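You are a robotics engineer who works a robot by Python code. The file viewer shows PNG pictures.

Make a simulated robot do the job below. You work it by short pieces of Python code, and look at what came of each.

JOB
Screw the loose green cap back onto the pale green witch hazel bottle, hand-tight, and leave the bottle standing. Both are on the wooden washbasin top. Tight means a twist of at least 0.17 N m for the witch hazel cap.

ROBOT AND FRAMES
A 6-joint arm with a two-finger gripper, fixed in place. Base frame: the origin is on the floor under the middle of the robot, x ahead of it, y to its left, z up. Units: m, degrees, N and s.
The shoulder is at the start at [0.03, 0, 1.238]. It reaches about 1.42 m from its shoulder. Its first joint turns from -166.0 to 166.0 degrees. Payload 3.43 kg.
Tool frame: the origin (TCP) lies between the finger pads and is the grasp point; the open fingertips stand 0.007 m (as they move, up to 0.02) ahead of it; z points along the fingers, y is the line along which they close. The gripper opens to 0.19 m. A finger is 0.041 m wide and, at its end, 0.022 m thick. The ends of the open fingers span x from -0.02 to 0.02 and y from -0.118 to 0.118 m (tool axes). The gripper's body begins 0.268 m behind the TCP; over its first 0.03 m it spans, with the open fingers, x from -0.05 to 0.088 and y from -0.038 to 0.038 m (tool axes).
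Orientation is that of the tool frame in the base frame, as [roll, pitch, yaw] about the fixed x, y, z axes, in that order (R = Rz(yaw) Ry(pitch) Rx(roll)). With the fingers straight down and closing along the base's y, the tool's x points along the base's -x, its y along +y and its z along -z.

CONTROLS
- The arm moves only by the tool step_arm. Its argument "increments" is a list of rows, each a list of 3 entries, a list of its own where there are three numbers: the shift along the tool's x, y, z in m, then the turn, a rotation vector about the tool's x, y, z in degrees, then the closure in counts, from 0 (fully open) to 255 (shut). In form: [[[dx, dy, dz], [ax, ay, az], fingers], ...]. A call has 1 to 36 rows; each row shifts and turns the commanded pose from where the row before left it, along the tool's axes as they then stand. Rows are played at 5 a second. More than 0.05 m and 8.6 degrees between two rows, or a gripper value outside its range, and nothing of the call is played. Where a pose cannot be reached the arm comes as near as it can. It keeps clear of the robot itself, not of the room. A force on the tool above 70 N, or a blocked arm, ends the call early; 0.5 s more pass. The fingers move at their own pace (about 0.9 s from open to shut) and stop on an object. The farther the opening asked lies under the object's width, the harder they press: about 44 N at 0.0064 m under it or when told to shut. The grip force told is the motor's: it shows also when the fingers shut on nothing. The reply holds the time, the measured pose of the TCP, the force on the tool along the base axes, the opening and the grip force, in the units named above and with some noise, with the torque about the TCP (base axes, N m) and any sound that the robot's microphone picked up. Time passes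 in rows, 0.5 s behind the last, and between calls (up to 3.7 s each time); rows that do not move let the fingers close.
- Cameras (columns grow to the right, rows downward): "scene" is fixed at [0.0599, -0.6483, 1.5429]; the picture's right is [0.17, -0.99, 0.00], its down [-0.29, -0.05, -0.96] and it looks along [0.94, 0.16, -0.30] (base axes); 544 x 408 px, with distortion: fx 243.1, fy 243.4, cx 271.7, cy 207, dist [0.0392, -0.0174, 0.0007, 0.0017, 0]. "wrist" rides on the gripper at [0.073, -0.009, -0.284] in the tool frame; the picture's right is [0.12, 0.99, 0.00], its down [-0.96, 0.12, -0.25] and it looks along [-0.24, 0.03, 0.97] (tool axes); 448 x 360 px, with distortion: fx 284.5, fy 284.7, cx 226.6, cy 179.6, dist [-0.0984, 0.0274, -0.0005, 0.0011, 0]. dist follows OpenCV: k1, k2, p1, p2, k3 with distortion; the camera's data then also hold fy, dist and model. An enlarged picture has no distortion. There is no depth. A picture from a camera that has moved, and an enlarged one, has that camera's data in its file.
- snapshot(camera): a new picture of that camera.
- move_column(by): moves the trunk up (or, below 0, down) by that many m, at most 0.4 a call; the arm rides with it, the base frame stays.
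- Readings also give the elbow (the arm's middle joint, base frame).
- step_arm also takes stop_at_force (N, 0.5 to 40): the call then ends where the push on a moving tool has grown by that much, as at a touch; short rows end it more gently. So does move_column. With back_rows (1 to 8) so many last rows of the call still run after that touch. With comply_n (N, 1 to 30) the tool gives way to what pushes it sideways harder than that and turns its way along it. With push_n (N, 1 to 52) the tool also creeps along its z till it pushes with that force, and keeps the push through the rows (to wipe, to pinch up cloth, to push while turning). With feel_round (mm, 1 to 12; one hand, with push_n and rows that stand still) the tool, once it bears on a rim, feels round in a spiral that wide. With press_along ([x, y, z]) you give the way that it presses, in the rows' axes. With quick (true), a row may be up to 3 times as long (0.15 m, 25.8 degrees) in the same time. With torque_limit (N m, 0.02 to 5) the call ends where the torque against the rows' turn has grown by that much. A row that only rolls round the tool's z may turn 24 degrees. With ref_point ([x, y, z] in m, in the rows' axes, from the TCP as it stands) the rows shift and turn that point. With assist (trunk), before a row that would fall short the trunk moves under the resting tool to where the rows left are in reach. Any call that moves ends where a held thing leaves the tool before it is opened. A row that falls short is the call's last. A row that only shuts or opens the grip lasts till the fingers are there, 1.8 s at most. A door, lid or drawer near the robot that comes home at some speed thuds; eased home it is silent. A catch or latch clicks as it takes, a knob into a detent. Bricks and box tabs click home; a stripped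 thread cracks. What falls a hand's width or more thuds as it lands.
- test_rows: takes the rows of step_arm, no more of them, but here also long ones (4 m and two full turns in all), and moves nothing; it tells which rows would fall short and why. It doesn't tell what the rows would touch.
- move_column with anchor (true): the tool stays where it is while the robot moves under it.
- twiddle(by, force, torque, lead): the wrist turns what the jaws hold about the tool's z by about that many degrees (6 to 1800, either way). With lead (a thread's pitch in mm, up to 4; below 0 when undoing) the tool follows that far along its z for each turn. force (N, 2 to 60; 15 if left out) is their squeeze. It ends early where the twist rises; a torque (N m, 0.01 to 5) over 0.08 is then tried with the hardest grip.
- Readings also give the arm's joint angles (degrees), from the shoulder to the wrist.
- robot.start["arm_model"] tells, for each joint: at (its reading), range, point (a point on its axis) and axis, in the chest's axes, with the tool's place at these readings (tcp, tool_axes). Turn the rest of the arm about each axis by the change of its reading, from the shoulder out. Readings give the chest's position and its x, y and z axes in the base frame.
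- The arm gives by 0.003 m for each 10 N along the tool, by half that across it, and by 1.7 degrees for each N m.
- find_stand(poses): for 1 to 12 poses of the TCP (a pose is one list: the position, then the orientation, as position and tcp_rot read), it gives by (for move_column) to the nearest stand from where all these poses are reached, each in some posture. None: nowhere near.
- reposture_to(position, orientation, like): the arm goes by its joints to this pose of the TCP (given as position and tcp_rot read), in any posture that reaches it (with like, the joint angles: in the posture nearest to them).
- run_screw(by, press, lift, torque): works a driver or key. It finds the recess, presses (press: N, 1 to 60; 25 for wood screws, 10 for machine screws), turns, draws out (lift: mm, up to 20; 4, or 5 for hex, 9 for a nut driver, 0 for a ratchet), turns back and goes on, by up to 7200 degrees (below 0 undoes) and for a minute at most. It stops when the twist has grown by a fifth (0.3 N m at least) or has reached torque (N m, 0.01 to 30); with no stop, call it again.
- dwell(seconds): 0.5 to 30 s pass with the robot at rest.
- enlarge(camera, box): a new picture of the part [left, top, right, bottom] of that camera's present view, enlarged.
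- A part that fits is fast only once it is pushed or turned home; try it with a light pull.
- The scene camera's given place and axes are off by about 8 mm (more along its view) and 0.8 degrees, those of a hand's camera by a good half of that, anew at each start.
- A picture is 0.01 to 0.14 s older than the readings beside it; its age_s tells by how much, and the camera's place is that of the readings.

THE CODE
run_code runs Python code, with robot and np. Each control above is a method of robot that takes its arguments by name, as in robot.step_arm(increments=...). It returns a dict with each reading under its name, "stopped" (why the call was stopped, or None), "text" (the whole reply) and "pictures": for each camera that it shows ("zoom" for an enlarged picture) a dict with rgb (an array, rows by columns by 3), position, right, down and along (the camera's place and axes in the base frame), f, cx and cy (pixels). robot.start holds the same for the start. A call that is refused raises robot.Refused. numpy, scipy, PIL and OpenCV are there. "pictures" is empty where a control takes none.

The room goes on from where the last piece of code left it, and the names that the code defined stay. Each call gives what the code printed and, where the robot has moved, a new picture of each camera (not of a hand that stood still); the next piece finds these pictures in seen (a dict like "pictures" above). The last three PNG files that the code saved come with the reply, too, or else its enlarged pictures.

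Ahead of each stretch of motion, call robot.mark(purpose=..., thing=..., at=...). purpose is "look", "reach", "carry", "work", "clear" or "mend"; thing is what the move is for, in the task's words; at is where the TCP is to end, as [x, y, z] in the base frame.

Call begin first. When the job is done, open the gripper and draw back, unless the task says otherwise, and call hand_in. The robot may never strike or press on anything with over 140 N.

Request:
begin()

```text
The code runs in /workdir/runs/start0.
t: 0.0
position: [0.5659, -0.4883, 1.1315]
tcp_rot: [-179.9, -0.1, -180.0]
wrist_force: [0.7, -0.1, 0.4]
torque: [-0.03, 0.01, 0.0]
opening: 0.19
grasp_force: 0.1
joint angles: [42.4, 30.0, 0.0, 87.9, 0.0, 62.1, -42.3]
elbow: [0.2666, -0.2186, 1.7101]
trunk travel left (down, up): [-0.215, 0.225]
chest position: [-0.0001, -0.0004, 1.2365]
chest axes: [[1.0, -0.0002, -0.0007], [0.0002, 1.0, 0.0001], [0.0007, -0.0001, 1.0]]
at 0 s; pictures: scene, wrist
```

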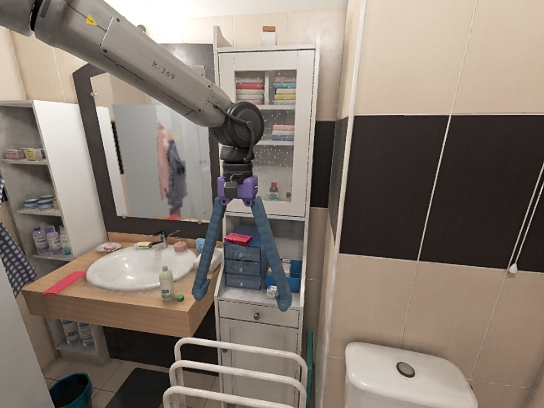

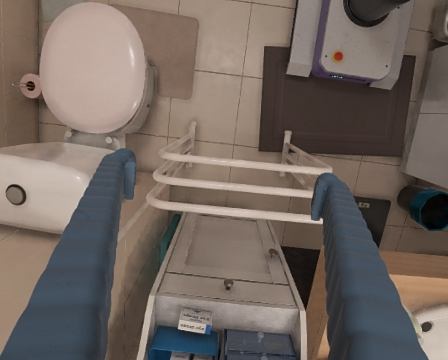

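```python
print(robot.start.keys())
print(robot.start['arm_model'])
for k,p in robot.start['pictures'].items():
    print(k,{a:b for a,b in p.items() if a!='rgb'})
z=robot.enlarge(camera='scene',box=[135,250,215,310])
print({a:b for a,b in z['pictures']['zoom'].items() if a!='rgb'}, z['pictures']['zoom']['rgb'].shape)
z1=z['pictures']['zoom']
z=robot.enlarge(camera='scene',box=[10,200,250,380])
z2=z['pictures']['zoom']
```

```text
dict_keys(['stopped', 'text', 't', 'position', 'tcp_rot', 'wrist_force', 'torque', 'opening', 'grasp_force', 'joint angles', 'elbow', 'trunk travel left (down, up)', 'chest position', 'chest axes', 'pictures', 'arm_model'])
{'at': [42.35, 30.01, 0.0, 87.91, 0.0, 62.08, -42.35], 'range': [[-164.0, 164.0], [-84.0, 118.0], [0.0, 0.0], [2.0, 147.0], [-164.0, 164.0], [-115.0, 115.0], [-172.0, 172.0]], 'point': [[0.0293, 0.0001, -0.1765], [0.0292, 0.0001, 0.0015], [0.0923, -0.0575, 0.1497], [0.2683, -0.2182, 0.4728], [0.3737, -0.3143, 0.4482], [0.5648, -0.4883, 0.3114], [0.5648, -0.4883, 0.2414]], 'axis': [[0.0007, -0.0001, -1.0], [0.6737, 0.739, 0.0004], [0.0, 0.0, 0.0], [0.6737, 0.739, 0.0004], [0.6533, -0.5953, -0.4677], [0.6736, 0.7391, 0.0003], [0.0006, -0.0001, -1.0]], 'slides': [False, False, False, False, False, False, False], 'tcp': [0.565, -0.4884, -0.1036], 'tool_axes': [[-1.0, 0.0, -0.0006], [0.0, 1.0, -0.0001], [0.0006, -0.0001, -1.0]]}
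scene {'position': array([ 0.0599, -0.6483,  1.5429]), 'right': array([ 0.1666, -0.986 ,  0.    ]), 'down': array([-0.291 , -0.0492, -0.9555]), 'along': array([ 0.9421,  0.1592, -0.2951]), 'f': 243.1, 'cx': 271.7, 'cy': 207.0, 'fy': 243.4, 'dist': array([ 0.0392, -0.0174,  0.0007,  0.0017,  0.    ]), 'model': 'radial', 'age_s': 0.11}
wrist {'position': array([ 0.4931, -0.4999,  1.415 ]), 'right': array([-1.193e-01,  9.929e-01, -3.000e-04]), 'down': array([0.9623, 0.1157, 0.2461]), 'along': array([ 0.2443,  0.0291, -0.9693]), 'f': 284.5, 'cx': 226.6, 'cy': 179.6, 'fy': 284.7, 'dist': array([-0.0984,  0.0274, -0.0005,  0.0011,  0.    ]), 'model': 'radial', 'age_s': 0.098}
{'position': array([ 0.0599, -0.6483,  1.5429]), 'right': array([ 0.1666, -0.986 ,  0.    ]), 'down': array([-0.291 , -0.0492, -0.9555]), 'along': array([ 0.9421,  0.1592, -0.2951]), 'f': 1669.3, 'cx': 930.6, 'cy': -291.5, 'age_s': 0.11} (410, 544, 3)
at 0 s; pictures: 002_zoom.png, 003_zoom.png
```

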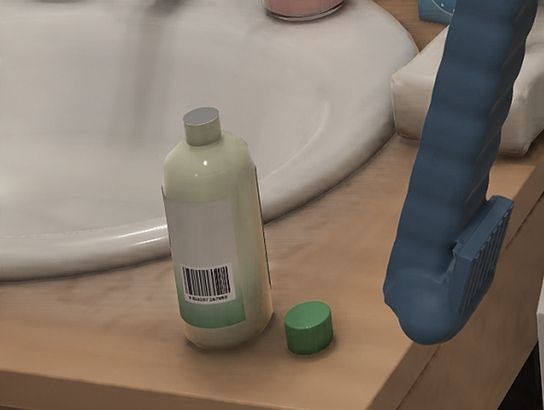

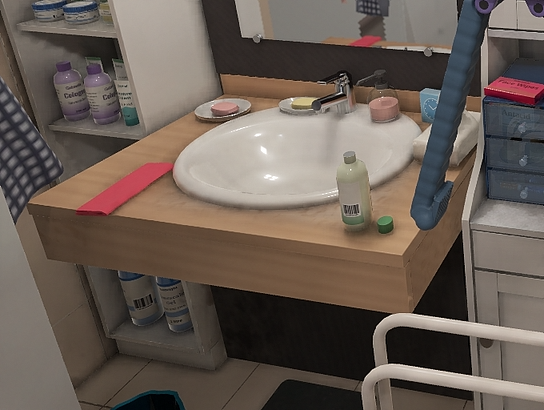

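```python
import cv2
from PIL import Image
from scipy.spatial.transform import Rotation as Rot
def ray(p,u,v):
    if 'dist' in p:
        K=np.array([[p['f'],0,p['cx']],[0,p.get('fy',p['f']),p['cy']],[0,0,1]])
        x,y=cv2.undistortPoints(np.array([[[u,v]]],float),K,np.array(p['dist'])).ravel()
    else:
        x,y=(u-p['cx'])/p['f'],(v-p['cy'])/p['f']
    d=x*np.array(p['right'])+y*np.array(p['down'])+np.array(p['along'])
    return np.array(p['position']),d/np.linalg.norm(d)
def proj(p,X):
    X=np.atleast_2d(X)-np.array(p['position'])
    c=np.stack([X@p['right'],X@p['down'],X@p['along']],1)
    K=np.array([[p['f'],0,p['cx']],[0,p.get('fy',p['f']),p['cy']],[0,0,1]])
    return cv2.projectPoints(c,np.zeros(3),np.zeros(3),K,np.array(p.get('dist',np.zeros(5))))[0].reshape(-1,2)
def onz(p,u,v,z):
    o,d=ray(p,u,v); return o+d*(z-o[2])/d[2]
def tri(*rays):
    A=np.zeros((3,3));b=np.zeros(3)
    for o,d in rays:
        M=np.eye(3)-np.outer(d,d);A+=M;b+=M@o
    X=np.linalg.solve(A,b)
    return X,[np.linalg.norm(np.cross(X-o,d)) for o,d in rays]
np.set_printoptions(precision=4,suppress=True)
w1=robot.enlarge(camera='wrist',box=[280,220,448,360])['pictures']['zoom']
s3=robot.enlarge(camera='scene',box=[150,285,230,345])['pictures']['zoom']
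for z in (0.75,0.8,0.85,0.9):
    print(z,onz(z1,310,342,z),onz(z1,228,325,z),onz(z2,404,256,z))
```

```text
0.75 [ 0.9878 -0.037   0.75  ] [0.9954 0.0321 0.75  ] [ 0.9185 -0.1154  0.75  ]
0.8 [ 0.9293 -0.0755  0.8   ] [ 0.9364 -0.0108  0.8   ] [ 0.8643 -0.149   0.8   ]
0.85 [ 0.8708 -0.1141  0.85  ] [ 0.8774 -0.0537  0.85  ] [ 0.8102 -0.1827  0.85  ]
0.9 [ 0.8123 -0.1526  0.9   ] [ 0.8184 -0.0966  0.9   ] [ 0.7561 -0.2163  0.9   ]
at 0 s; pictures: 004_zoom.png, 005_zoom.png
```

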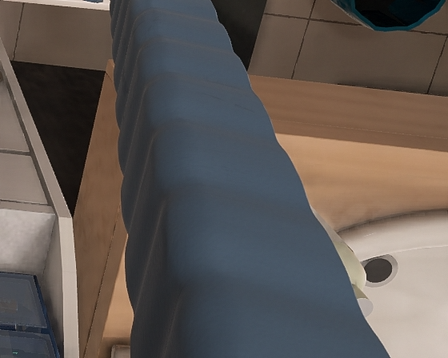

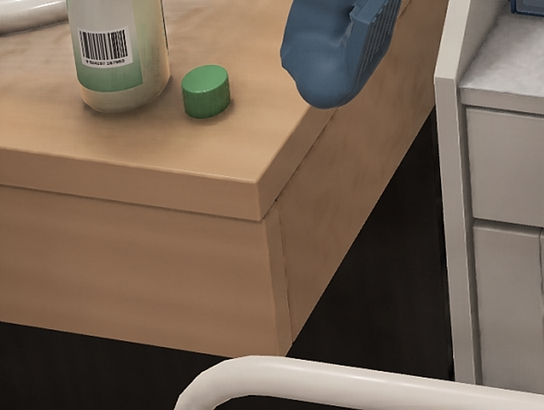

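```python
print(tri(ray(z1,201,116),ray(w1,362,305)))
for z in (0.78,0.8,0.82,0.85,0.88):
    print(z,onz(w1,282,134,z),onz(w1,447,153,z),'|',onz(s3,0,148,z),onz(s3,257,181,z),onz(z2,28,204,z))
print(robot.start['text'])
```

```text
(array([ 0.877 , -0.0659,  0.9958]), [np.float64(0.011109334589625815), np.float64(0.011109334589625923)])
0.78 [ 0.8563 -0.02    0.78  ] [0.8577 0.1664 0.78  ] | [0.89   0.0548 0.78  ] [ 0.8893 -0.1305  0.78  ] [0.9    0.7693 0.78  ]
0.8 [ 0.8449 -0.0351  0.8   ] [0.8462 0.1454 0.8   ] | [0.8682 0.0364 0.8   ] [ 0.8675 -0.1441  0.8   ] [0.878  0.7321 0.8   ]
0.82 [ 0.8334 -0.0502  0.82  ] [0.8347 0.1244 0.82  ] | [0.8465 0.0179 0.82  ] [ 0.8458 -0.1577  0.82  ] [0.8559 0.695  0.82  ]
0.85 [ 0.8163 -0.0729  0.85  ] [0.8175 0.0929 0.85  ] | [ 0.8138 -0.0097  0.85  ] [ 0.8132 -0.178   0.85  ] [0.8229 0.6392 0.85  ]
0.88 [ 0.7991 -0.0955  0.88  ] [0.8003 0.0615 0.88  ] | [ 0.7812 -0.0374  0.88  ] [ 0.7806 -0.1984  0.88  ] [0.7899 0.5835 0.88  ]
t: 0.0
position: [0.5659, -0.4883, 1.1315]
tcp_rot: [-179.9, -0.1, -180.0]
wrist_force: [0.7, -0.1, 0.4]
torque: [-0.03, 0.01, 0.0]
opening: 0.19
grasp_force: 0.1
joint angles: [42.4, 30.0, 0.0, 87.9, 0.0, 62.1, -42.3]
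elbow: [0.2666, -0.2186, 1.7101]
trunk travel left (down, up): [-0.215, 0.225]
chest position: [-0.0001, -0.0004, 1.2365]
chest axes: [[1.0, -0.0002, -0.0007], [0.0002, 1.0, 0.0001], [0.0007, -0.0001, 1.0]]
at 0 s; pictures: none, as the robot has not moved
```

```python
S0=robot.start['pictures']['scene'];W0=robot.start['pictures']['wrist']
print('cab corner',tri(ray(s3,445,78),ray(w1,66,217)))
print('rack',tri(ray(S0,180,341),ray(W0,322,219)))
for uv in [(218,300),(218,210),(217,50),(305,218)]:
    o,d=ray(S0,*uv)
    print(uv,[o+d*(x-o[0])/d[0] for x in (0.9,0.95,1.0)])
s4=robot.enlarge(camera='scene',box=[170,90,330,330])['pictures']['zoom']
```

```text
cab corner (array([ 0.9494, -0.2469,  0.8288]), [np.float64(0.007453578046358004), np.float64(0.007453578046357834)])
rack (array([ 0.7001, -0.2335,  0.825 ]), [np.float64(0.025132085218690963), np.float64(0.025132085218690984)])
(218, 300) [array([ 0.9   , -0.2709,  0.848 ]), array([ 0.95  , -0.2484,  0.8067]), array([ 1.    , -0.2259,  0.7653])]
(218, 210) [array([ 0.9   , -0.2978,  1.257 ]), array([ 0.95  , -0.2769,  1.24  ]), array([ 1.    , -0.2561,  1.223 ])]
(217, 50) [array([ 0.9   , -0.3321,  1.7847]), array([ 0.95  , -0.3133,  1.7991]), array([ 1.    , -0.2945,  1.8135])]
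(305, 218) [array([ 0.9   , -0.6288,  1.2444]), array([ 0.95  , -0.6276,  1.2266]), array([ 1.    , -0.6264,  1.2088])]
at 0 s; pictures: 006_zoom.png
```

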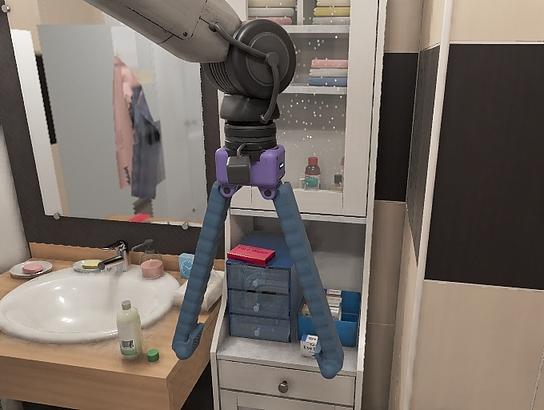

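```python
last=robot.start
def pose(r): return np.array(r['position'],float),Rot.from_euler('xyz',r['tcp_rot'],degrees=True)
def Rdown(yaw): return Rot.from_euler('xyz',[180,0,yaw],degrees=True)
def rows_from(P,Rs,G,p0,R0):
    rows=[]
    for p,R,g in zip(P,Rs,G):
        rows.append([R0.inv().apply(p-p0).tolist(),(R0.inv()*R).as_rotvec(degrees=True).tolist(),int(round(g))])
        p0,R0=p,R
    return rows
def ease(n):
    t=np.arange(1,n+1)/n
    return 0.5*t+0.5*(3*t*t-2*t**3)
def line(p1,R1,g0,g1,n,start=None):
    p0,R0=start or pose(last)
    s=ease(n); rv=(R0.inv()*R1).as_rotvec()
    return rows_from([p0+(np.array(p1)-p0)*a for a in s],[R0*Rot.from_rotvec(rv*a) for a in s],g0+(g1-g0)*s,p0,R0)
rows=line([0.865,-0.125,1.04],Rdown(-90),0,160,15)
print(robot.test_rows(increments=rows)['text'])
robot.mark(purpose='reach',thing='green cap',at=[0.876,-0.11,0.87])
last=robot.step_arm(increments=rows);print(last['text'])
rA=last;WA=last['pictures']['wrist'];SA=last['pictures']['scene']
```

```text
every row is in reach
t: 4.2
position: [0.8658, -0.1273, 1.0426]
tcp_rot: [-180.0, 0.2, -90.0]
wrist_force: [-0.3, 1.2, 0.3]
torque: [-0.03, -0.02, 0.06]
opening: 0.0707
grasp_force: 0.0
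joint angles: [8.7, 45.3, 0.0, 70.7, 0.1, 63.8, -98.7]
elbow: [0.4642, -0.0676, 1.6087]
joints allow a turn about the tool's z of: [270.0, -70.0]
trunk travel left (down, up): [-0.215, 0.225]
chest position: [0.0002, -0.0003, 1.2365]
chest axes: [[1.0, -0.0001, -0.0009], [0.0001, 1.0, 0.0], [0.0009, 0.0, 1.0]]
Traceback (most recent call last):
  File "code5", line 22, in <module>
    rA=last;WA=last['pictures']['wrist'];SA=last['pictures']['scene']
               ~~~~~~~~~~~~~~~~^^^^^^^^^
KeyError: 'wrist'
at 4 s; pictures: scene, wrist
```

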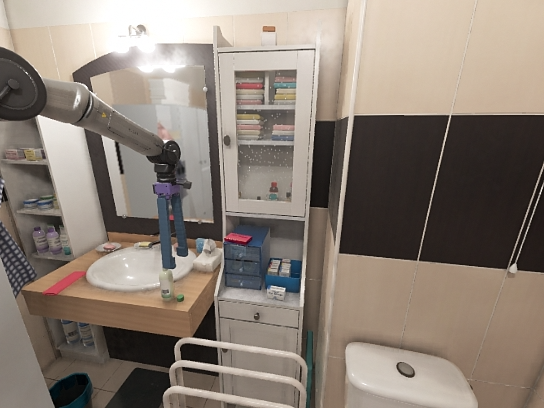

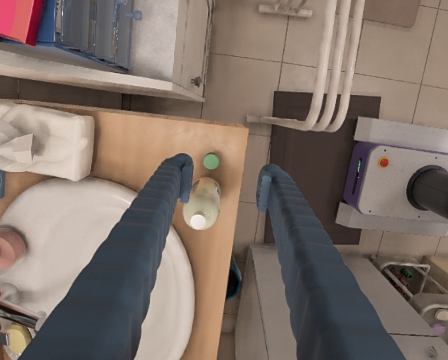

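```python
rA=last;WA=seen['wrist'];SA=seen['scene']
print({a:b for a,b in WA.items() if a!='rgb'})
r=robot.enlarge(camera='wrist',box=[165,140,285,236]);wA=r['pictures']['zoom'];print(r['text'])
wA2=robot.enlarge(camera='wrist',box=[174,132,249,192])['pictures']['zoom']
wA3=robot.enlarge(camera='wrist',box=[164,175,239,235])['pictures']['zoom']
sA=robot.enlarge(camera='scene',box=[125,240,220,311])['pictures']['zoom']
def save(name,*ps,k=2):
    ims=[p['rgb'] if isinstance(p,dict) else p for p in ps]
    h=max(i.shape[0] for i in ims)
    im=np.hstack([np.pad(i,((0,h-i.shape[0]),(0,0),(0,0))) for i in ims]).astype(np.uint8)
    Image.fromarray(cv2.resize(im,None,fx=k,fy=k,interpolation=cv2.INTER_CUBIC)).save(name)
save('a.png',wA);save('b.png',wA2,wA3);save('c.png',sA)
```

```text
{'position': array([ 0.8733, -0.2011,  1.3249]), 'right': array([-0.9929, -0.119 , -0.0022]), 'down': array([-0.1158,  0.9617,  0.2486]), 'along': array([-0.0275,  0.247 , -0.9686]), 'f': 284.5, 'cx': 226.6, 'cy': 179.6, 'fy': 284.7, 'dist': array([-0.0984,  0.0274, -0.0005,  0.0011,  0.    ]), 'model': 'radial', 'age_s': 0.093}
3.70 times; it has an f, cx and cy of its own
at 4 s; pictures: a.png, b.png, c.png
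```

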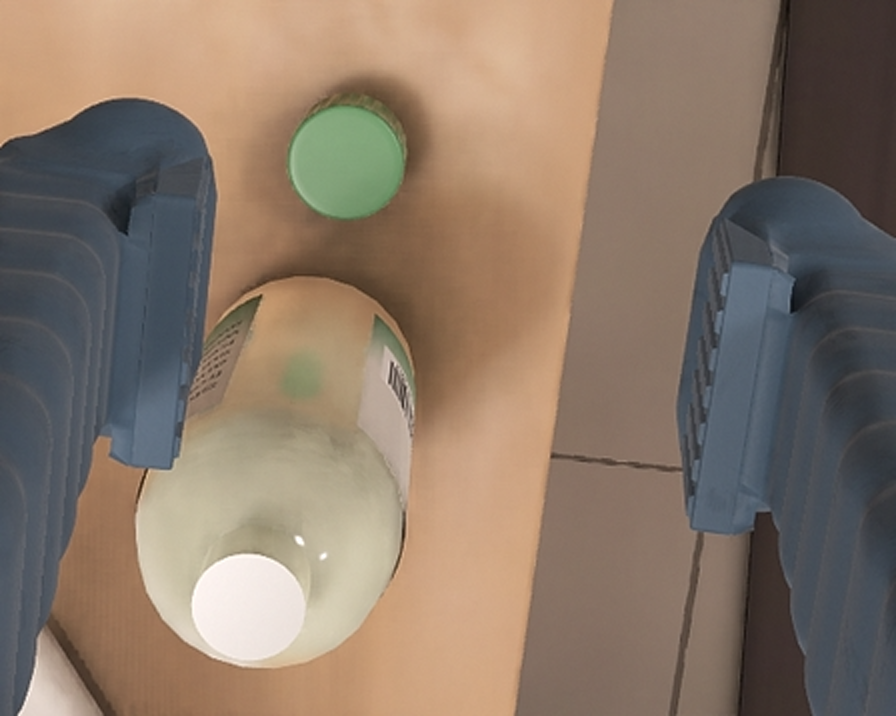

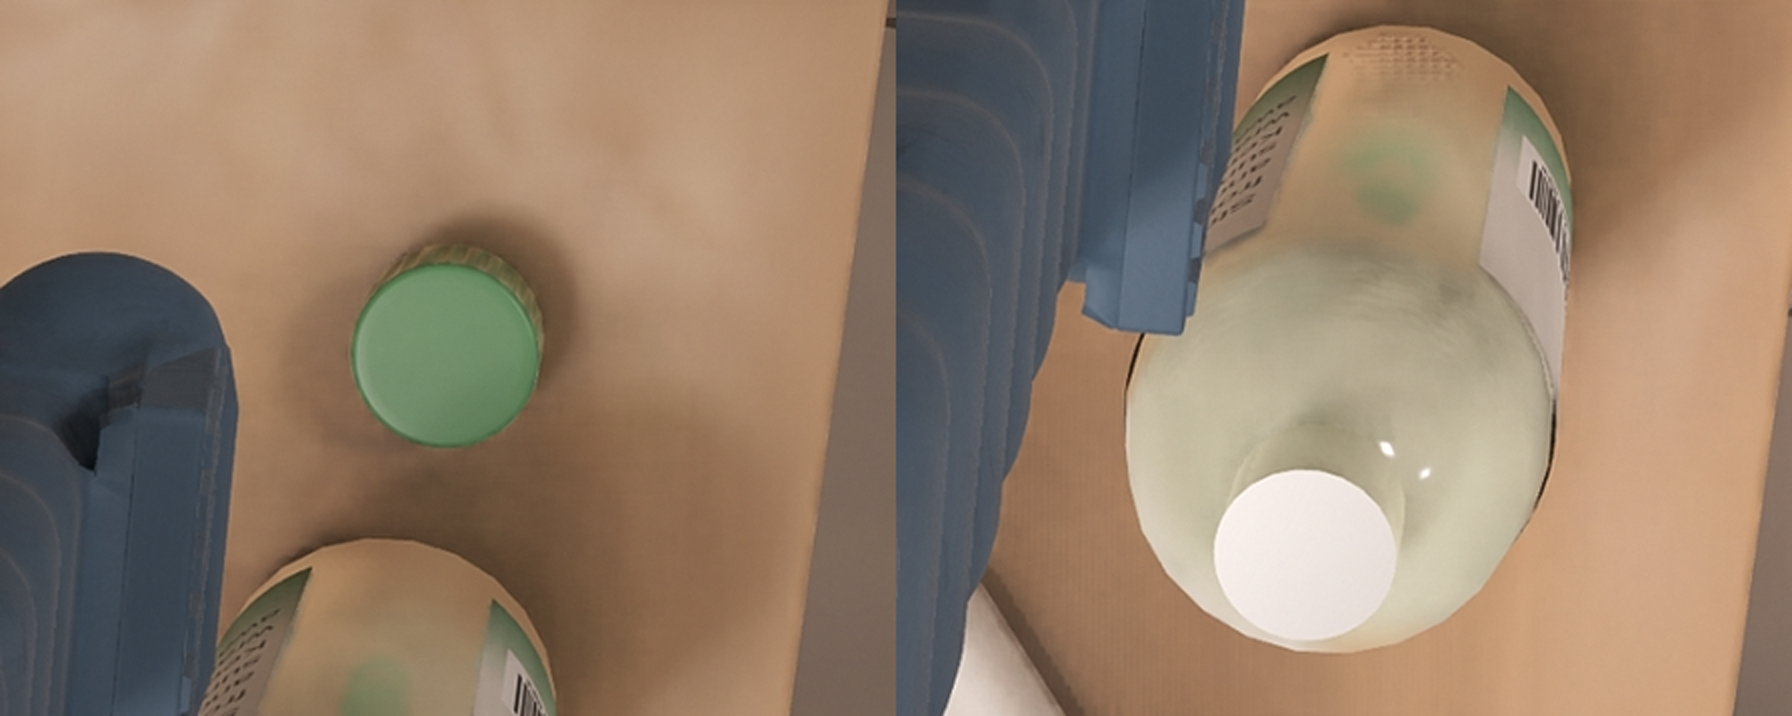

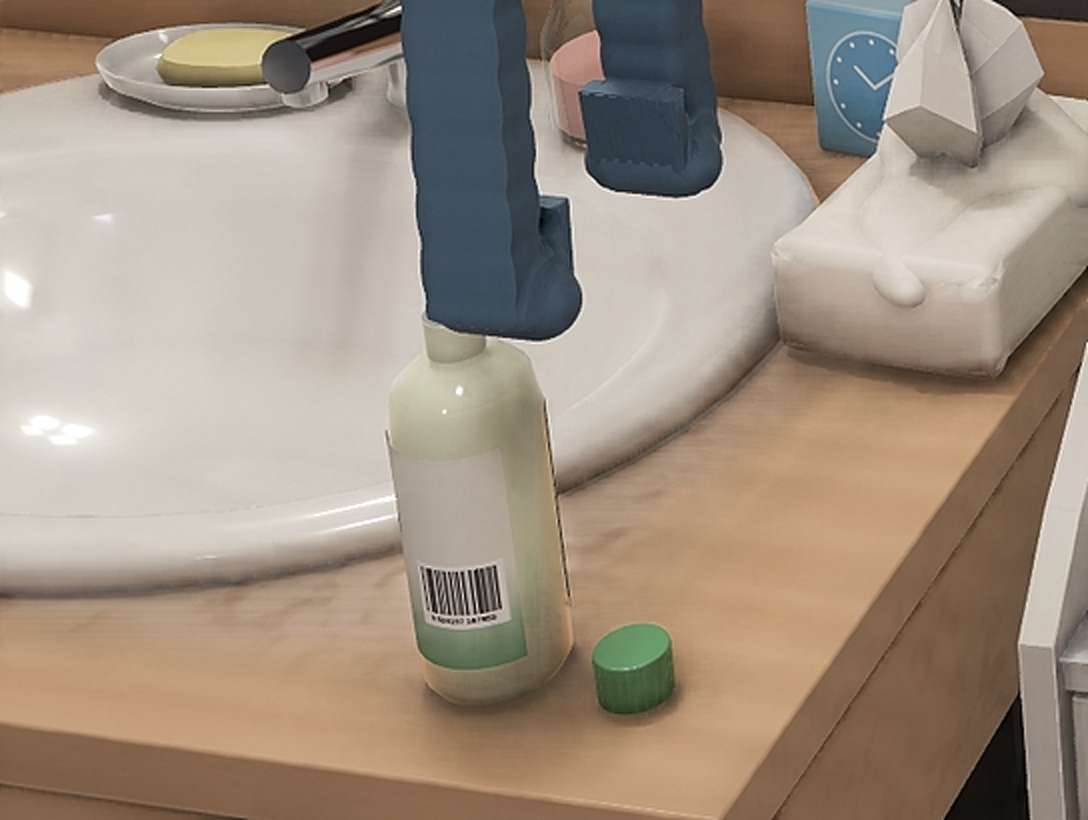

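```python
print('cap',tri(ray(wA2,222.8,177.3),ray(z1,308,314)))
print('neck',tri(ray(wA3,204.3,277.3),ray(z1,201,116)))
for z in (0.85,0.86,0.87,0.88): print(z,onz(wA2,222.8,177.3,z),np.linalg.norm(onz(wA2,176,177.3,z)-onz(wA2,269.5,177.3,z)))
for z in (0.97,0.98,0.99,1.0): print(z,onz(wA3,204.3,277.3,z),np.linalg.norm(onz(wA3,159,277.3,z)-onz(wA3,250,277.3,z)))
pA,RA=pose(rA)
def intool(p,r,u,v,zt):
    pp,R=pose(r);o,d=ray(p,u,v);o=R.inv().apply(o-pp);d=R.inv().apply(d);return o+d*(zt-o[2])/d[2]
for nm,uv,zt in [('L top near',(172,468),-0.012),('R top near',(697,529),-0.012),('L top far',(196,198),-0.012),('R top far',(733,264),-0.012),('L tip far',(210,155),0.012),('R tip far',(716,217),0.012),('L round',(135,98),0.01),('R round',(790,178),0.01)]:
    print(nm,intool(wA,rA,uv[0]/2,uv[1]/2,zt))
im=cv2.resize(sA['rgb'],None,fx=2,fy=2,interpolation=cv2.INTER_CUBIC)
for sy in(-1,1):
  for sx in (-1,1):
    for z in(-0.012,0.018):
        u,v=proj(sA,pA+RA.apply([sx*0.018,sy*0.0353,z]))[0]*2
        cv2.circle(im,(int(u),int(v)),3,(255,0,0),-1)
save('a.png',im,k=1)
```

```text
cap (array([ 0.8881, -0.1071,  0.8573]), [np.float64(0.002749281454720506), np.float64(0.0027492814547205578)])
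neck (array([ 0.8911, -0.0523,  0.9923]), [np.float64(0.005316896387430892), np.float64(0.00531689638743082)])
0.85 [ 0.8895 -0.1082  0.85  ] 0.026713204333409842
0.86 [ 0.8892 -0.1101  0.86  ] 0.02615070266288108
0.87 [ 0.8888 -0.1121  0.87  ] 0.025588200992352324
0.88 [ 0.8885 -0.114   0.88  ] 0.025025699321823566
0.97 [ 0.8944 -0.0481  0.97  ] 0.02059125177235732
0.98 [ 0.8938 -0.0524  0.98  ] 0.020011053074911335
0.99 [ 0.8932 -0.0567  0.99  ] 0.019430854377465244
1.0 [ 0.8926 -0.061   1.    ] 0.01885065568001937
L top near [-0.0238 -0.0357 -0.012 ]
R top near [-0.024   0.0362 -0.012 ]
L top far [ 0.0137 -0.0358 -0.012 ]
R top far [ 0.0133  0.0354 -0.012 ]
L tip far [ 0.0149 -0.0369  0.012 ]
R tip far [0.0146 0.0358 0.012 ]
L round [ 0.0221 -0.0478  0.01  ]
R round [0.0218 0.045  0.01  ]
at 4 s; pictures: a.png
```

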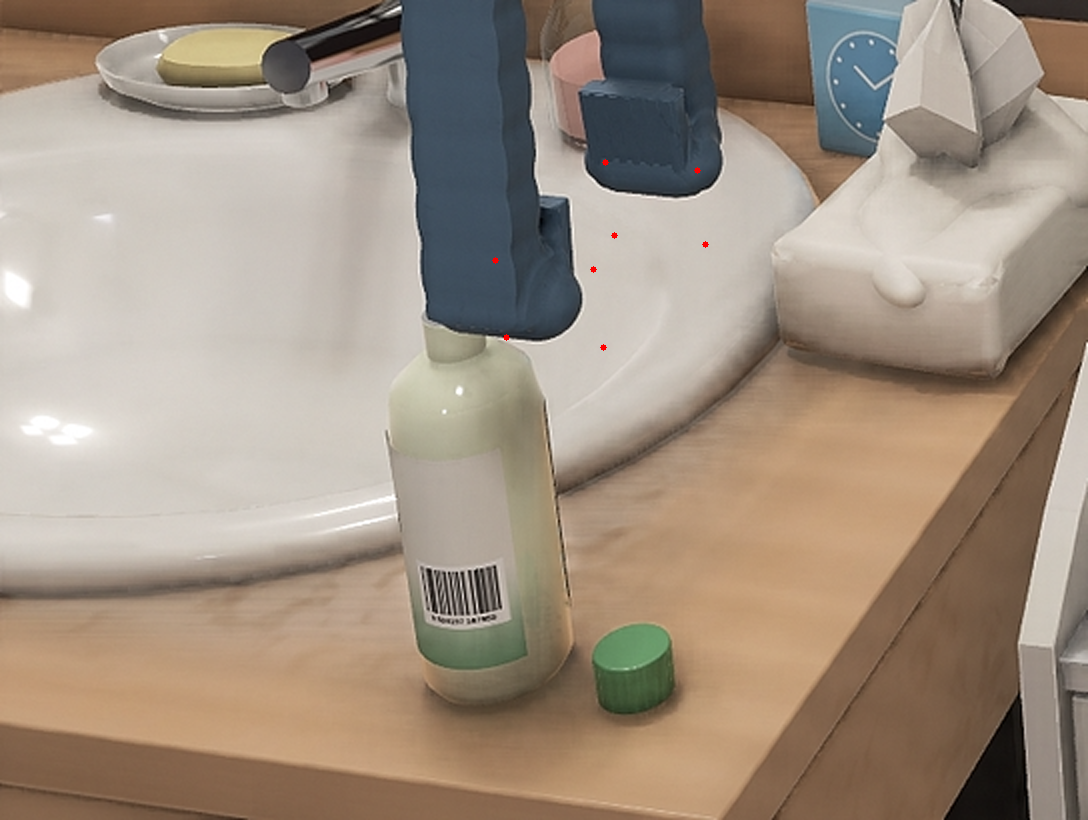

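```python
robot.mark(purpose='reach',thing='green cap',at=[0.890,-0.110,0.835])
last=robot.step_arm(increments=line([0.890,-0.110,0.885],Rdown(-90),160,185,7));print(last['text'])
rB=last
wB=robot.enlarge(camera='wrist',box=[165,130,285,226])['pictures']['zoom']
wB3=robot.enlarge(camera='wrist',box=[130,200,330,360])['pictures']['zoom']
sB=robot.enlarge(camera='scene',box=[125,240,220,311])['pictures']['zoom']
save('a.png',wB);save('b.png',wB3);save('c.png',sB)
```

```text
t: 6.1
position: [0.8891, -0.1107, 0.8846]
tcp_rot: [-179.9, -0.1, -90.0]
wrist_force: [0.8, -0.3, 0.1]
torque: [-0.02, -0.03, -0.01]
opening: 0.0533
grasp_force: 0.0
joint angles: [7.2, 55.4, 0.0, 71.7, -0.2, 52.8, -97.1]
elbow: [0.5195, -0.063, 1.5245]
joints allow a turn about the tool's z of: [270.0, -70.0]
trunk travel left (down, up): [-0.215, 0.225]
chest position: [0.0004, -0.0003, 1.2365]
chest axes: [[1.0, -0.0001, -0.0011], [0.0001, 1.0, 0.0], [0.0011, 0.0, 1.0]]
at 6 s; pictures: scene, wrist, a.png, b.png, c.png
```

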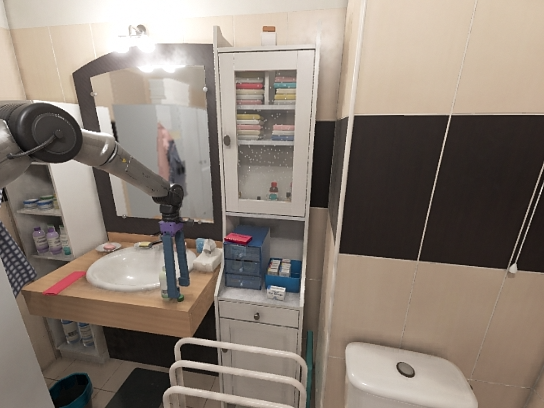

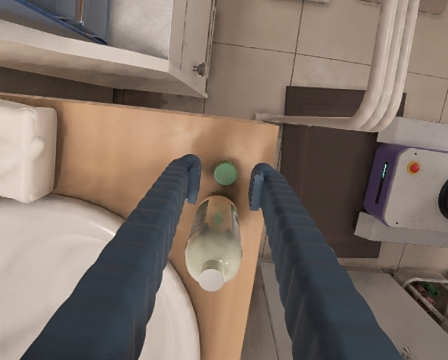

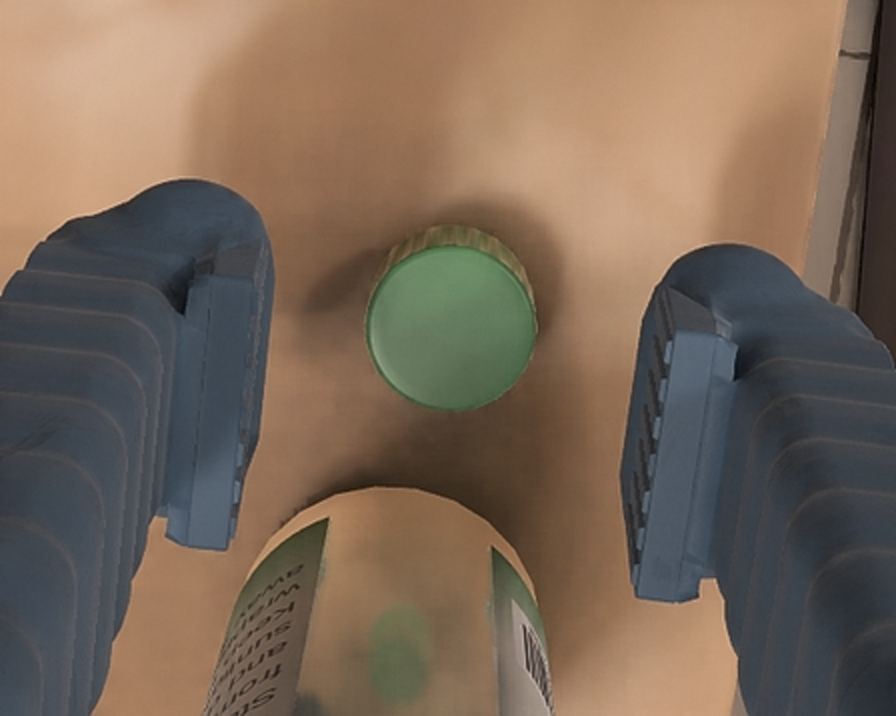

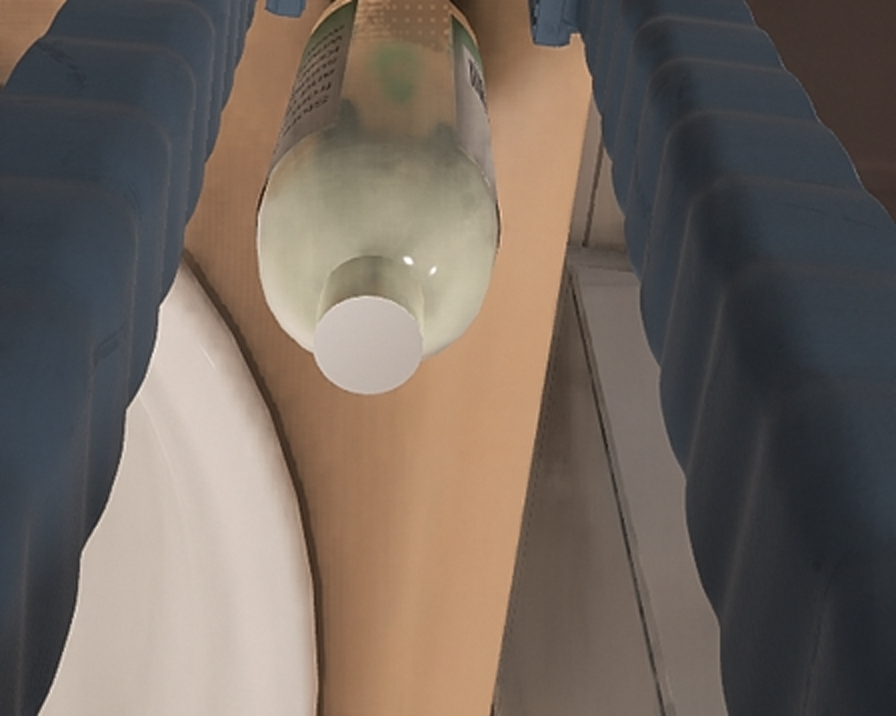

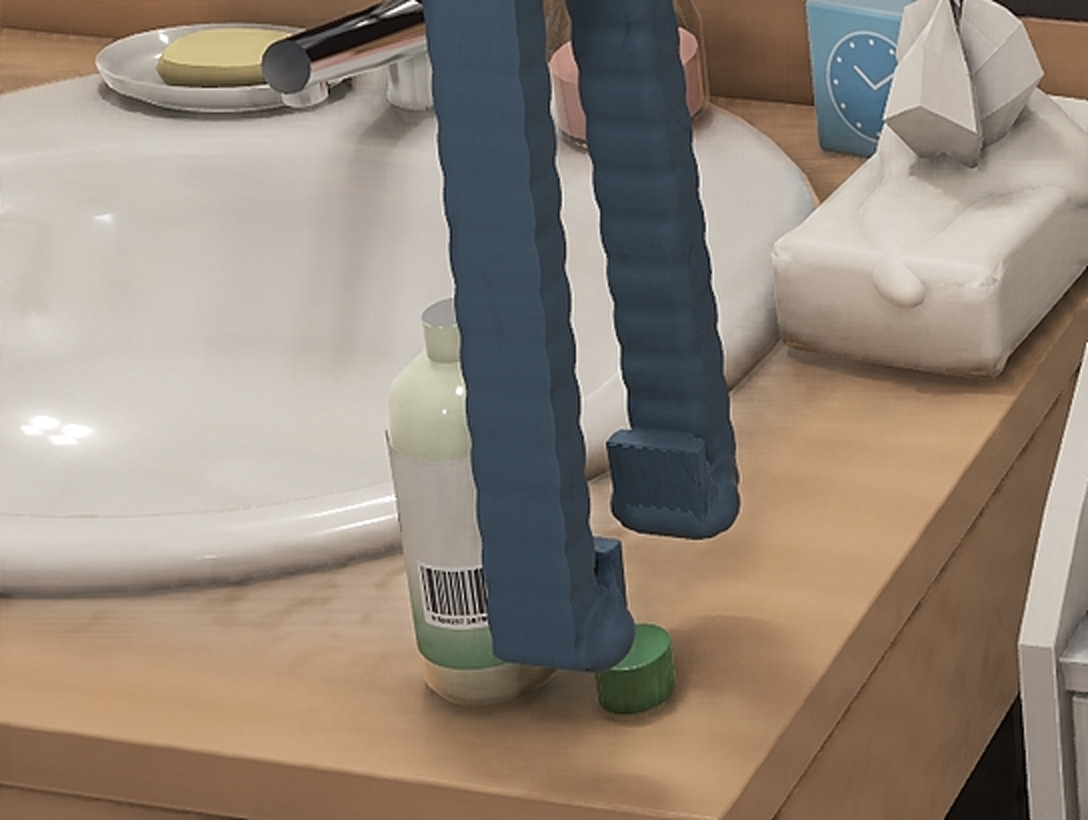

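```python
from scipy.optimize import least_squares
from scipy.ndimage import map_coordinates, gaussian_filter
WB=seen['wrist']
wB2=robot.enlarge(camera='wrist',box=[188,143,263,203])['pictures']['zoom']
wB4=robot.enlarge(camera='wrist',box=[174,240,249,300])['pictures']['zoom']
def edge(p,c,rx,ry,feat,w=6,angs=np.arange(0,360,6),sign=-1):
    F=gaussian_filter(feat(p['rgb'].astype(float)),0.8);pts=[]
    for a in np.radians(angs):
        e=np.array([rx*np.cos(a),ry*np.sin(a)]);n=e/np.linalg.norm(e)
        t=np.arange(-w,w+.01,0.1);q=np.array(c)+e+t[:,None]*n
        g=np.gradient(map_coordinates(F,[q[:,1],q[:,0]],order=3))
        g=np.abs(g) if sign==0 else g*sign
        pts.append(q[np.argmax(g)])
    return np.array(pts)
green=lambda I:I[...,1]-I[...,0]
blue=lambda I:I[...,2]-0.6*I[...,1]
E={}
E['capA']=(wA2,edge(wA2,(222.8,177.3),47,46,green))
u,v=proj(wB2,onz(wB,226,164,0.835))[0];E['capB']=(wB2,edge(wB2,(u,v),68,66,green))
E['neckA']=(wA3,edge(wA3,(204.3,277.3),45.5,42.5,blue,w=4))
u,v=proj(wB4,onz(wB3,184,172,0.965))[0];E['neckB']=(wB4,edge(wB4,(u,v),75,68,blue))
ims=[]
for k,(p,pts) in E.items():
    im=p['rgb'].copy()
    for q in pts: im[int(round(q[1])),int(round(q[0]))]=(255,0,0)
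    ims.append(im)
save('a.png',*ims[:2]);save('b.png',*ims[2:])
def circ_res(x,keys):
    r=[]
    for k in keys:
        p,pts=E[k]
        r+= [np.linalg.norm(onz(p,*q,x[2])[:2]-x[:2])-x[3] for q in pts]
    return np.array(r)*1000
for nm,x0 in(('cap',[0.89,-0.11,0.835,0.0135]),('neck',[0.894,-0.047,0.965,0.0105])):
    s=least_squares(circ_res,x0,args=([nm+'A',nm+'B'],),loss='soft_l1',f_scale=0.2);print(nm,s.x,np.std(s.fun))
    for z in (s.x[2]-0.005,s.x[2],s.x[2]+0.005):
      for k in 'AB':
        t=least_squares(lambda y:circ_res(np.array([y[0],y[1],z,y[2]]),[nm+k]),s.x[[0,1,3]],loss='soft_l1',f_scale=0.1);print('  ',k,round(z,4),t.x*1000,np.std(t.fun))
```

```text
cap [ 0.8899 -0.1042  0.824   0.0142] 1.0098045741525603
   A 0.819 [ 890.8104 -101.9447   14.2879] 0.04101496216183639
   B 0.819 [ 889.1443 -104.2748   14.4136] 0.022676547976535934
   A 0.824 [ 890.6374 -102.9246   14.1467] 0.04060937240448537
   B 0.824 [ 889.257  -105.4199   14.2068] 0.022351217228321306
   A 0.829 [ 890.4643 -103.9045   14.0055] 0.04020379099363805
   B 0.829 [ 889.3697 -106.5651   14.    ] 0.022025887869071035
neck [ 0.8941 -0.0435  0.9587  0.0108] 0.8244192723724509
   A 0.9537 [895.4132 -40.9938  10.8004] 0.2795185844426083
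   B 0.9537 [892.9993 -40.4385  11.1435] 0.22428166430601645
   A 0.9587 [895.1154 -43.1504  10.6551] 0.2757085446812007
   B 0.9587 [893.0928 -43.7988  10.8829] 0.2190298564319805
   A 0.9637 [894.8175 -45.307   10.5097] 0.2718983655663267
   B 0.9637 [893.1863 -47.1591  10.6223] 0.21377816252724147
at 6 s; pictures: a.png, b.png
```

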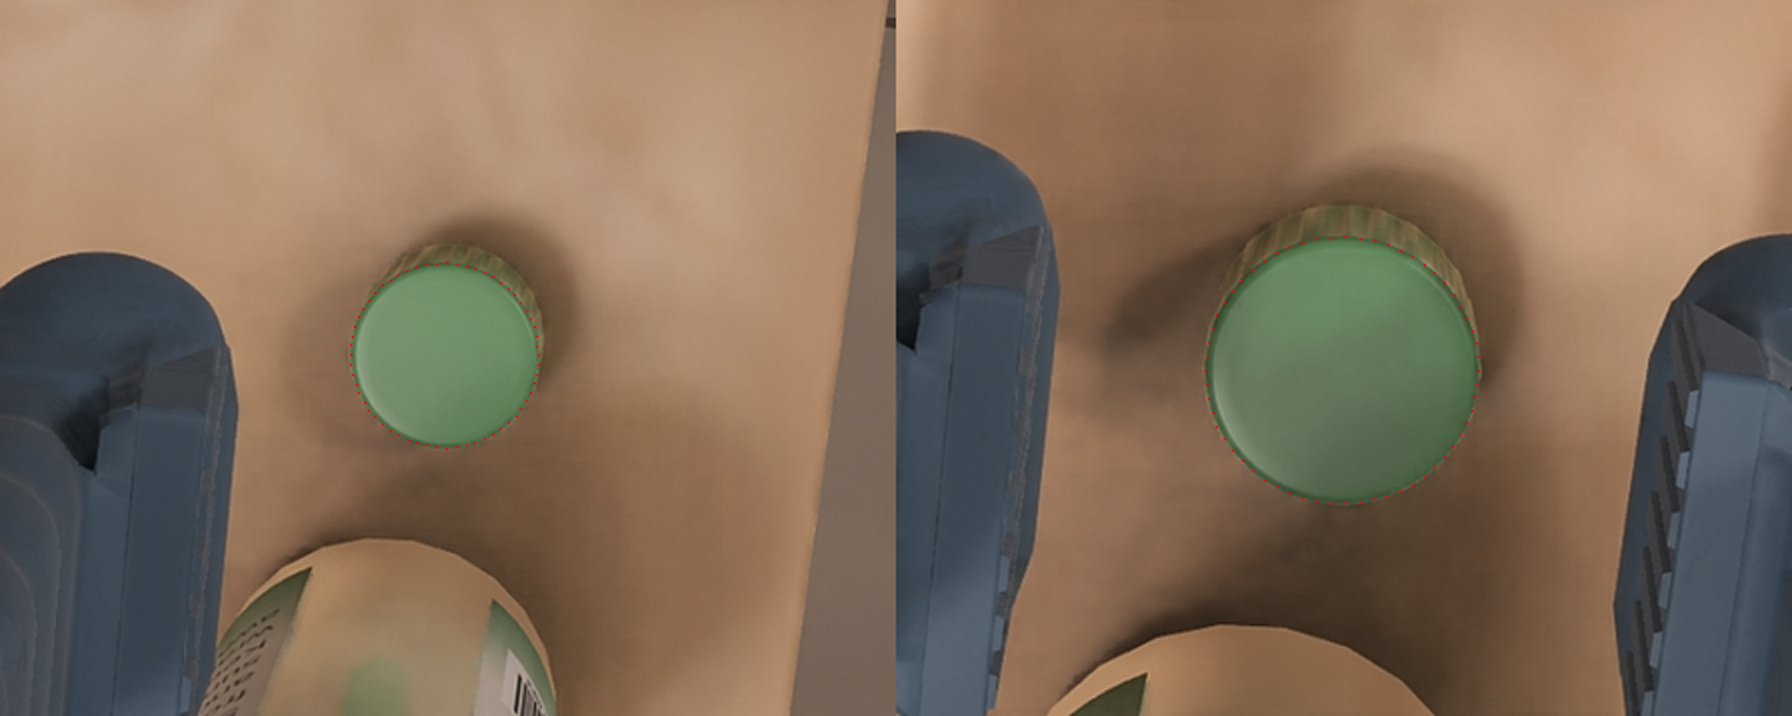

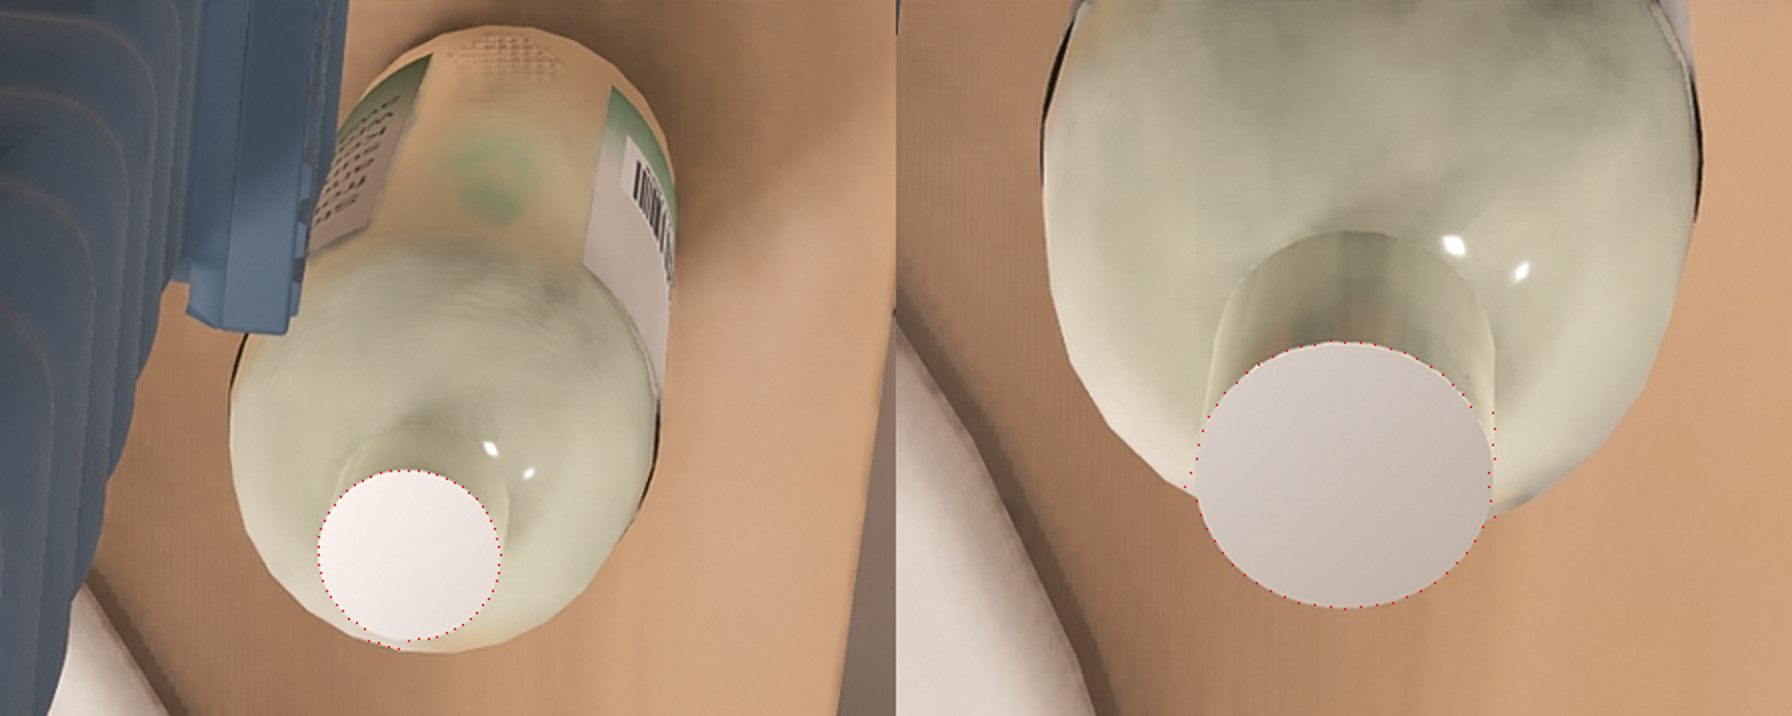

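```python
def corr(p,c):
    q=dict(p);M=np.stack([p['right'],p['down'],p['along']],1)
    q['position']=np.array(p['position'])+M@(c[:3]/1000)
    M=M@Rot.from_rotvec(c[3:6],degrees=True).as_matrix()
    q['right'],q['down'],q['along']=M.T;return q
def jitter(p,r,j):
    q=dict(p);pp,_=pose(r);J=Rot.from_rotvec(j[3:],degrees=True)
    q['position']=pp+j[:3]/1000+J.apply(np.array(p['position'])-pp)
    for k in('right','down','along'):q[k]=J.apply(p[k])
    return q
def onzv(p,pts,z):
    d=((pts[:,0]-p['cx'])/p['f'])[:,None]*p['right']+((pts[:,1]-p['cy'])/p['f'])[:,None]*p['down']+p['along']
    return p['position']+d*((z-p['position'][2])/d[:,2])[:,None]
def clean(k,z,x0):
    p,pts=E[k];P=onzv(p,pts,z)
    t=least_squares(lambda y:(np.linalg.norm(P[:,:2]-y[:2],axis=1)-y[2])*1000,x0,loss='cauchy',f_scale=0.1).x
    a=np.radians([0,90,180,270]);return p,proj(p,np.c_[t[0]+t[2]*np.cos(a),t[1]+t[2]*np.sin(a),np.full(4,z)])
def cl(k,z):
    P=onzv(*E[k],z);c=P[:,:2].mean(0);return clean(k,z,[*c,np.linalg.norm(P[:,:2]-c,axis=1).mean()])
RD={'A':rA,'B':rB}
CIR=[('cap','A',cl('capA',.83)),('cap','B',cl('capB',.83)),('neck','A',cl('neckA',.968)),('neck','B',cl('neckB',.968))]
# pad top corners: view, cam, picture, side, end, px
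PAD=[('A','w',wA,-1,0,(172,468)),('A','w',wA,1,0,(697,529)),('A','w',wA,-1,1,(196,198)),('A','w',wA,1,1,(733,264)),
('B','w',wB,-1,0,(226,550)),('B','w',wB,1,0,(638,597)),('B','w',wB,-1,1,(252,279)),('B','w',wB,1,1,(676,330)),
('A','s',sA,-1,0,(580,91)),('A','s',sA,-1,1,(682,98)),('B','s',sB,-1,0,(608,441)),('B','s',sB,-1,1,(703,452)),('A','s',sA,1,1,(568,198)),('B','s',sB,1,1,(620,540))]
def BA(x,views):
    cw,cs=x[:6],x[6:12];ob={'cap':x[12:16]/1000,'neck':x[16:20]/1000};pad=x[20:24]/1000
    J={v:x[24+6*i:30+6*i] for i,v in enumerate(views)}
    r=list(cw/[3,3,5,.45,.45,.45])+list(cs/[8,8,14,.8,.8,.8])
    for v in views:r+=list(J[v]/([.8,.8,.8,.08,.08,.08] if v=='A' else [.3,.3,.3,.05,.05,.05]))
    for nm,v,(p,pts) in CIR:
        o=ob[nm];P=onzv(corr(jitter(p,RD[v],J[v]),cw),pts,o[2]);r+=list((np.linalg.norm(P[:,:2]-o[:2],axis=1)-o[3])/0.00008)
    for v,c,p,sd,e,uv in PAD:
        pp,R=pose(RD[v]);X=pp+R.apply([pad[e],sd*(RD[v]['opening']/2+pad[3]),pad[2]])
        if c=='s':X=X+J[v][:3]/1000
        r+=list((proj(corr(p,cw if c=='w' else cs),X)[0]-(np.array(uv)-.5)/2)/1.5)
    r+=list((proj(corr(z1,cs),ob['cap'][:3])[0]-(308,314.5))/1)+list((proj(corr(z1,cs),ob['neck'][:3])[0]-(201,116))/1)
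    r+=[(pad[0]+pad[1])/2/0.003,(pad[2]+0.015)/0.004,pad[3]/0.001]
    return np.array(r)
x0=np.r_[np.zeros(12),890,-107,830,14,893,-48,968,10.4,-19,17,-15,0,np.zeros(12)]
s=least_squares(BA,x0,args=('AB',));sd=np.sqrt(np.diag(np.linalg.inv(s.jac.T@s.jac)))
for n,a,b in(('cw',0,6),('cs',6,12),('cap',12,16),('neck',16,20),('pad',20,24),('jA',24,30),('jB',30,36)):print(n,s.x[a:b].round(2),sd[a:b].round(2))
print(2*s.cost,len(s.fun)-len(x0));X=s.x
sc=corr(sB,X[6:12]);im=cv2.resize(sB['rgb'],None,fx=4,fy=4,interpolation=cv2.INTER_CUBIC)
def dots(im,p,P,k,col=(255,0,0)):
    for u,v in proj(p,P):cv2.circle(im,(int((u+.5)*k),int((v+.5)*k)),1,col,-1)
def ring(c,r,n=40):
    a=np.linspace(0,2*np.pi,n,endpoint=False);return np.array(c)+r*np.c_[np.cos(a),np.sin(a),0*a]
dots(im,sc,ring(X[12:15]/1000,.014),4);dots(im,sc,ring(X[12:15]/1000-[0,0,.018],.014),4,(255,255,0))
pp,R=pose(rB)
for y in(-.0266,.0486):
    dots(im,sc,pp+R.apply([[xx,y,.02] for xx in np.linspace(-.02,.02,21)]),4)
save('a.png',im[780:1500,880:1600],k=1)
```

```text
cw [-0.99 -0.41 -2.39  0.47  0.33 -0.01] [1.15 2.14 3.17 0.22 0.23 0.19]
cs [ 0.72  7.22 11.38 -0.76  0.12 -0.46] [5.8  5.92 8.27 0.31 0.34 0.32]
cap [ 888.78 -110.21  830.24   14.  ] [0.46 2.34 3.43 0.09]
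neck [893.32 -51.19 966.95  10.45] [0.42 2.27 3.16 0.07]
pad [-19.2   17.98 -15.77   0.71] [2.22 2.19 3.05 0.24]
jA [-0.59 -0.96  0.59 -0.05 -0.06  0.04] [0.62 0.6  0.71 0.07 0.06 0.08]
jB [ 0.08  0.14 -0.07  0.01  0.03 -0.01] [0.29 0.29 0.3  0.05 0.05 0.05]
60.59158871678299 39
at 6 s; pictures: a.png
```

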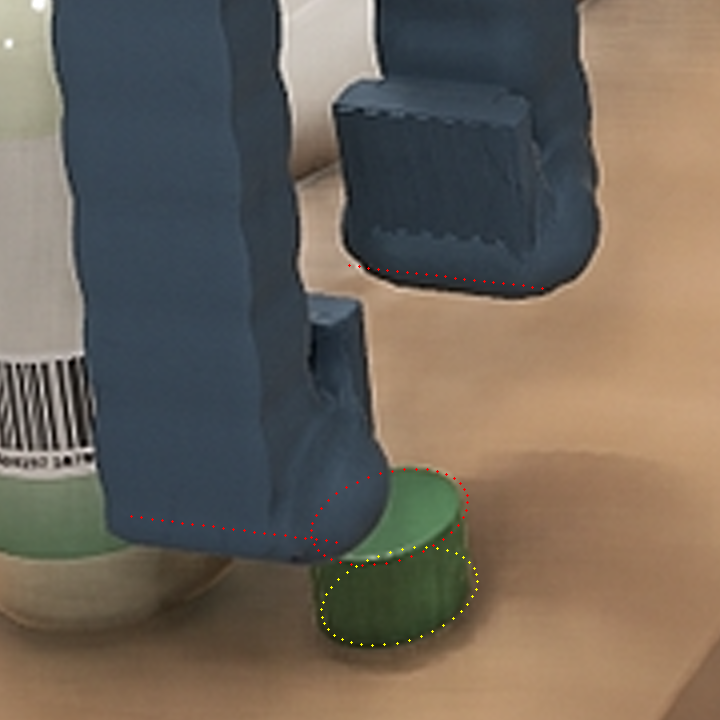

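```python
robot.mark(purpose='reach',thing='green cap',at=[0.8888,-0.1098,0.836])
last=robot.step_arm(increments=line([0.8888,-0.1098,0.836],Rdown(-90),185,198,6),stop_at_force=4);print(last['text'])
rC=last
wC=robot.enlarge(camera='wrist',box=[165,130,285,226])['pictures']['zoom']
wC2=robot.enlarge(camera='wrist',box=[188,150,263,210])['pictures']['zoom']
WC=robot.snapshot(camera='wrist')['pictures']['wrist']
u,v=proj(corr(WC,X[:6]),X[16:19]/1000)[0];print(u,v);v=min(v,330)
wC4=robot.enlarge(camera='wrist',box=[int(u-37),int(v-30),int(u-37)+75,int(v-30)+60])['pictures']['zoom']
sC=robot.enlarge(camera='scene',box=[135,252,226,320])['pictures']['zoom']
save('a.png',wC);save('b.png',wC2,wC4);save('c.png',sC)
```

```text
t: 8.7
position: [0.8887, -0.1091, 0.8394]
tcp_rot: [179.8, -0.2, -90.0]
wrist_force: [-0.7, -0.5, 1.0]
torque: [0.02, -0.03, 0.0]
opening: 0.0434
grasp_force: 0.1
joint angles: [7.1, 58.1, 0.0, 72.2, -0.2, 49.8, -97.0]
elbow: [0.5322, -0.0627, 1.501]
joints allow a turn about the tool's z of: [270.0, -70.0]
trunk travel left (down, up): [-0.215, 0.225]
chest position: [0.002, 0.001, 1.2376]
chest axes: [[1.0, 0.0, -0.0012], [0.0, 1.0, 0.0], [0.0012, 0.0, 1.0]]
stopped in row 6: the force on the tool changed by as much as was asked; the commanded pose now lies on the row's line, as far along as the tool got
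207.43799667097838 313.20435559169744
at 9 s; pictures: scene, wrist, a.png, b.png, c.png
```

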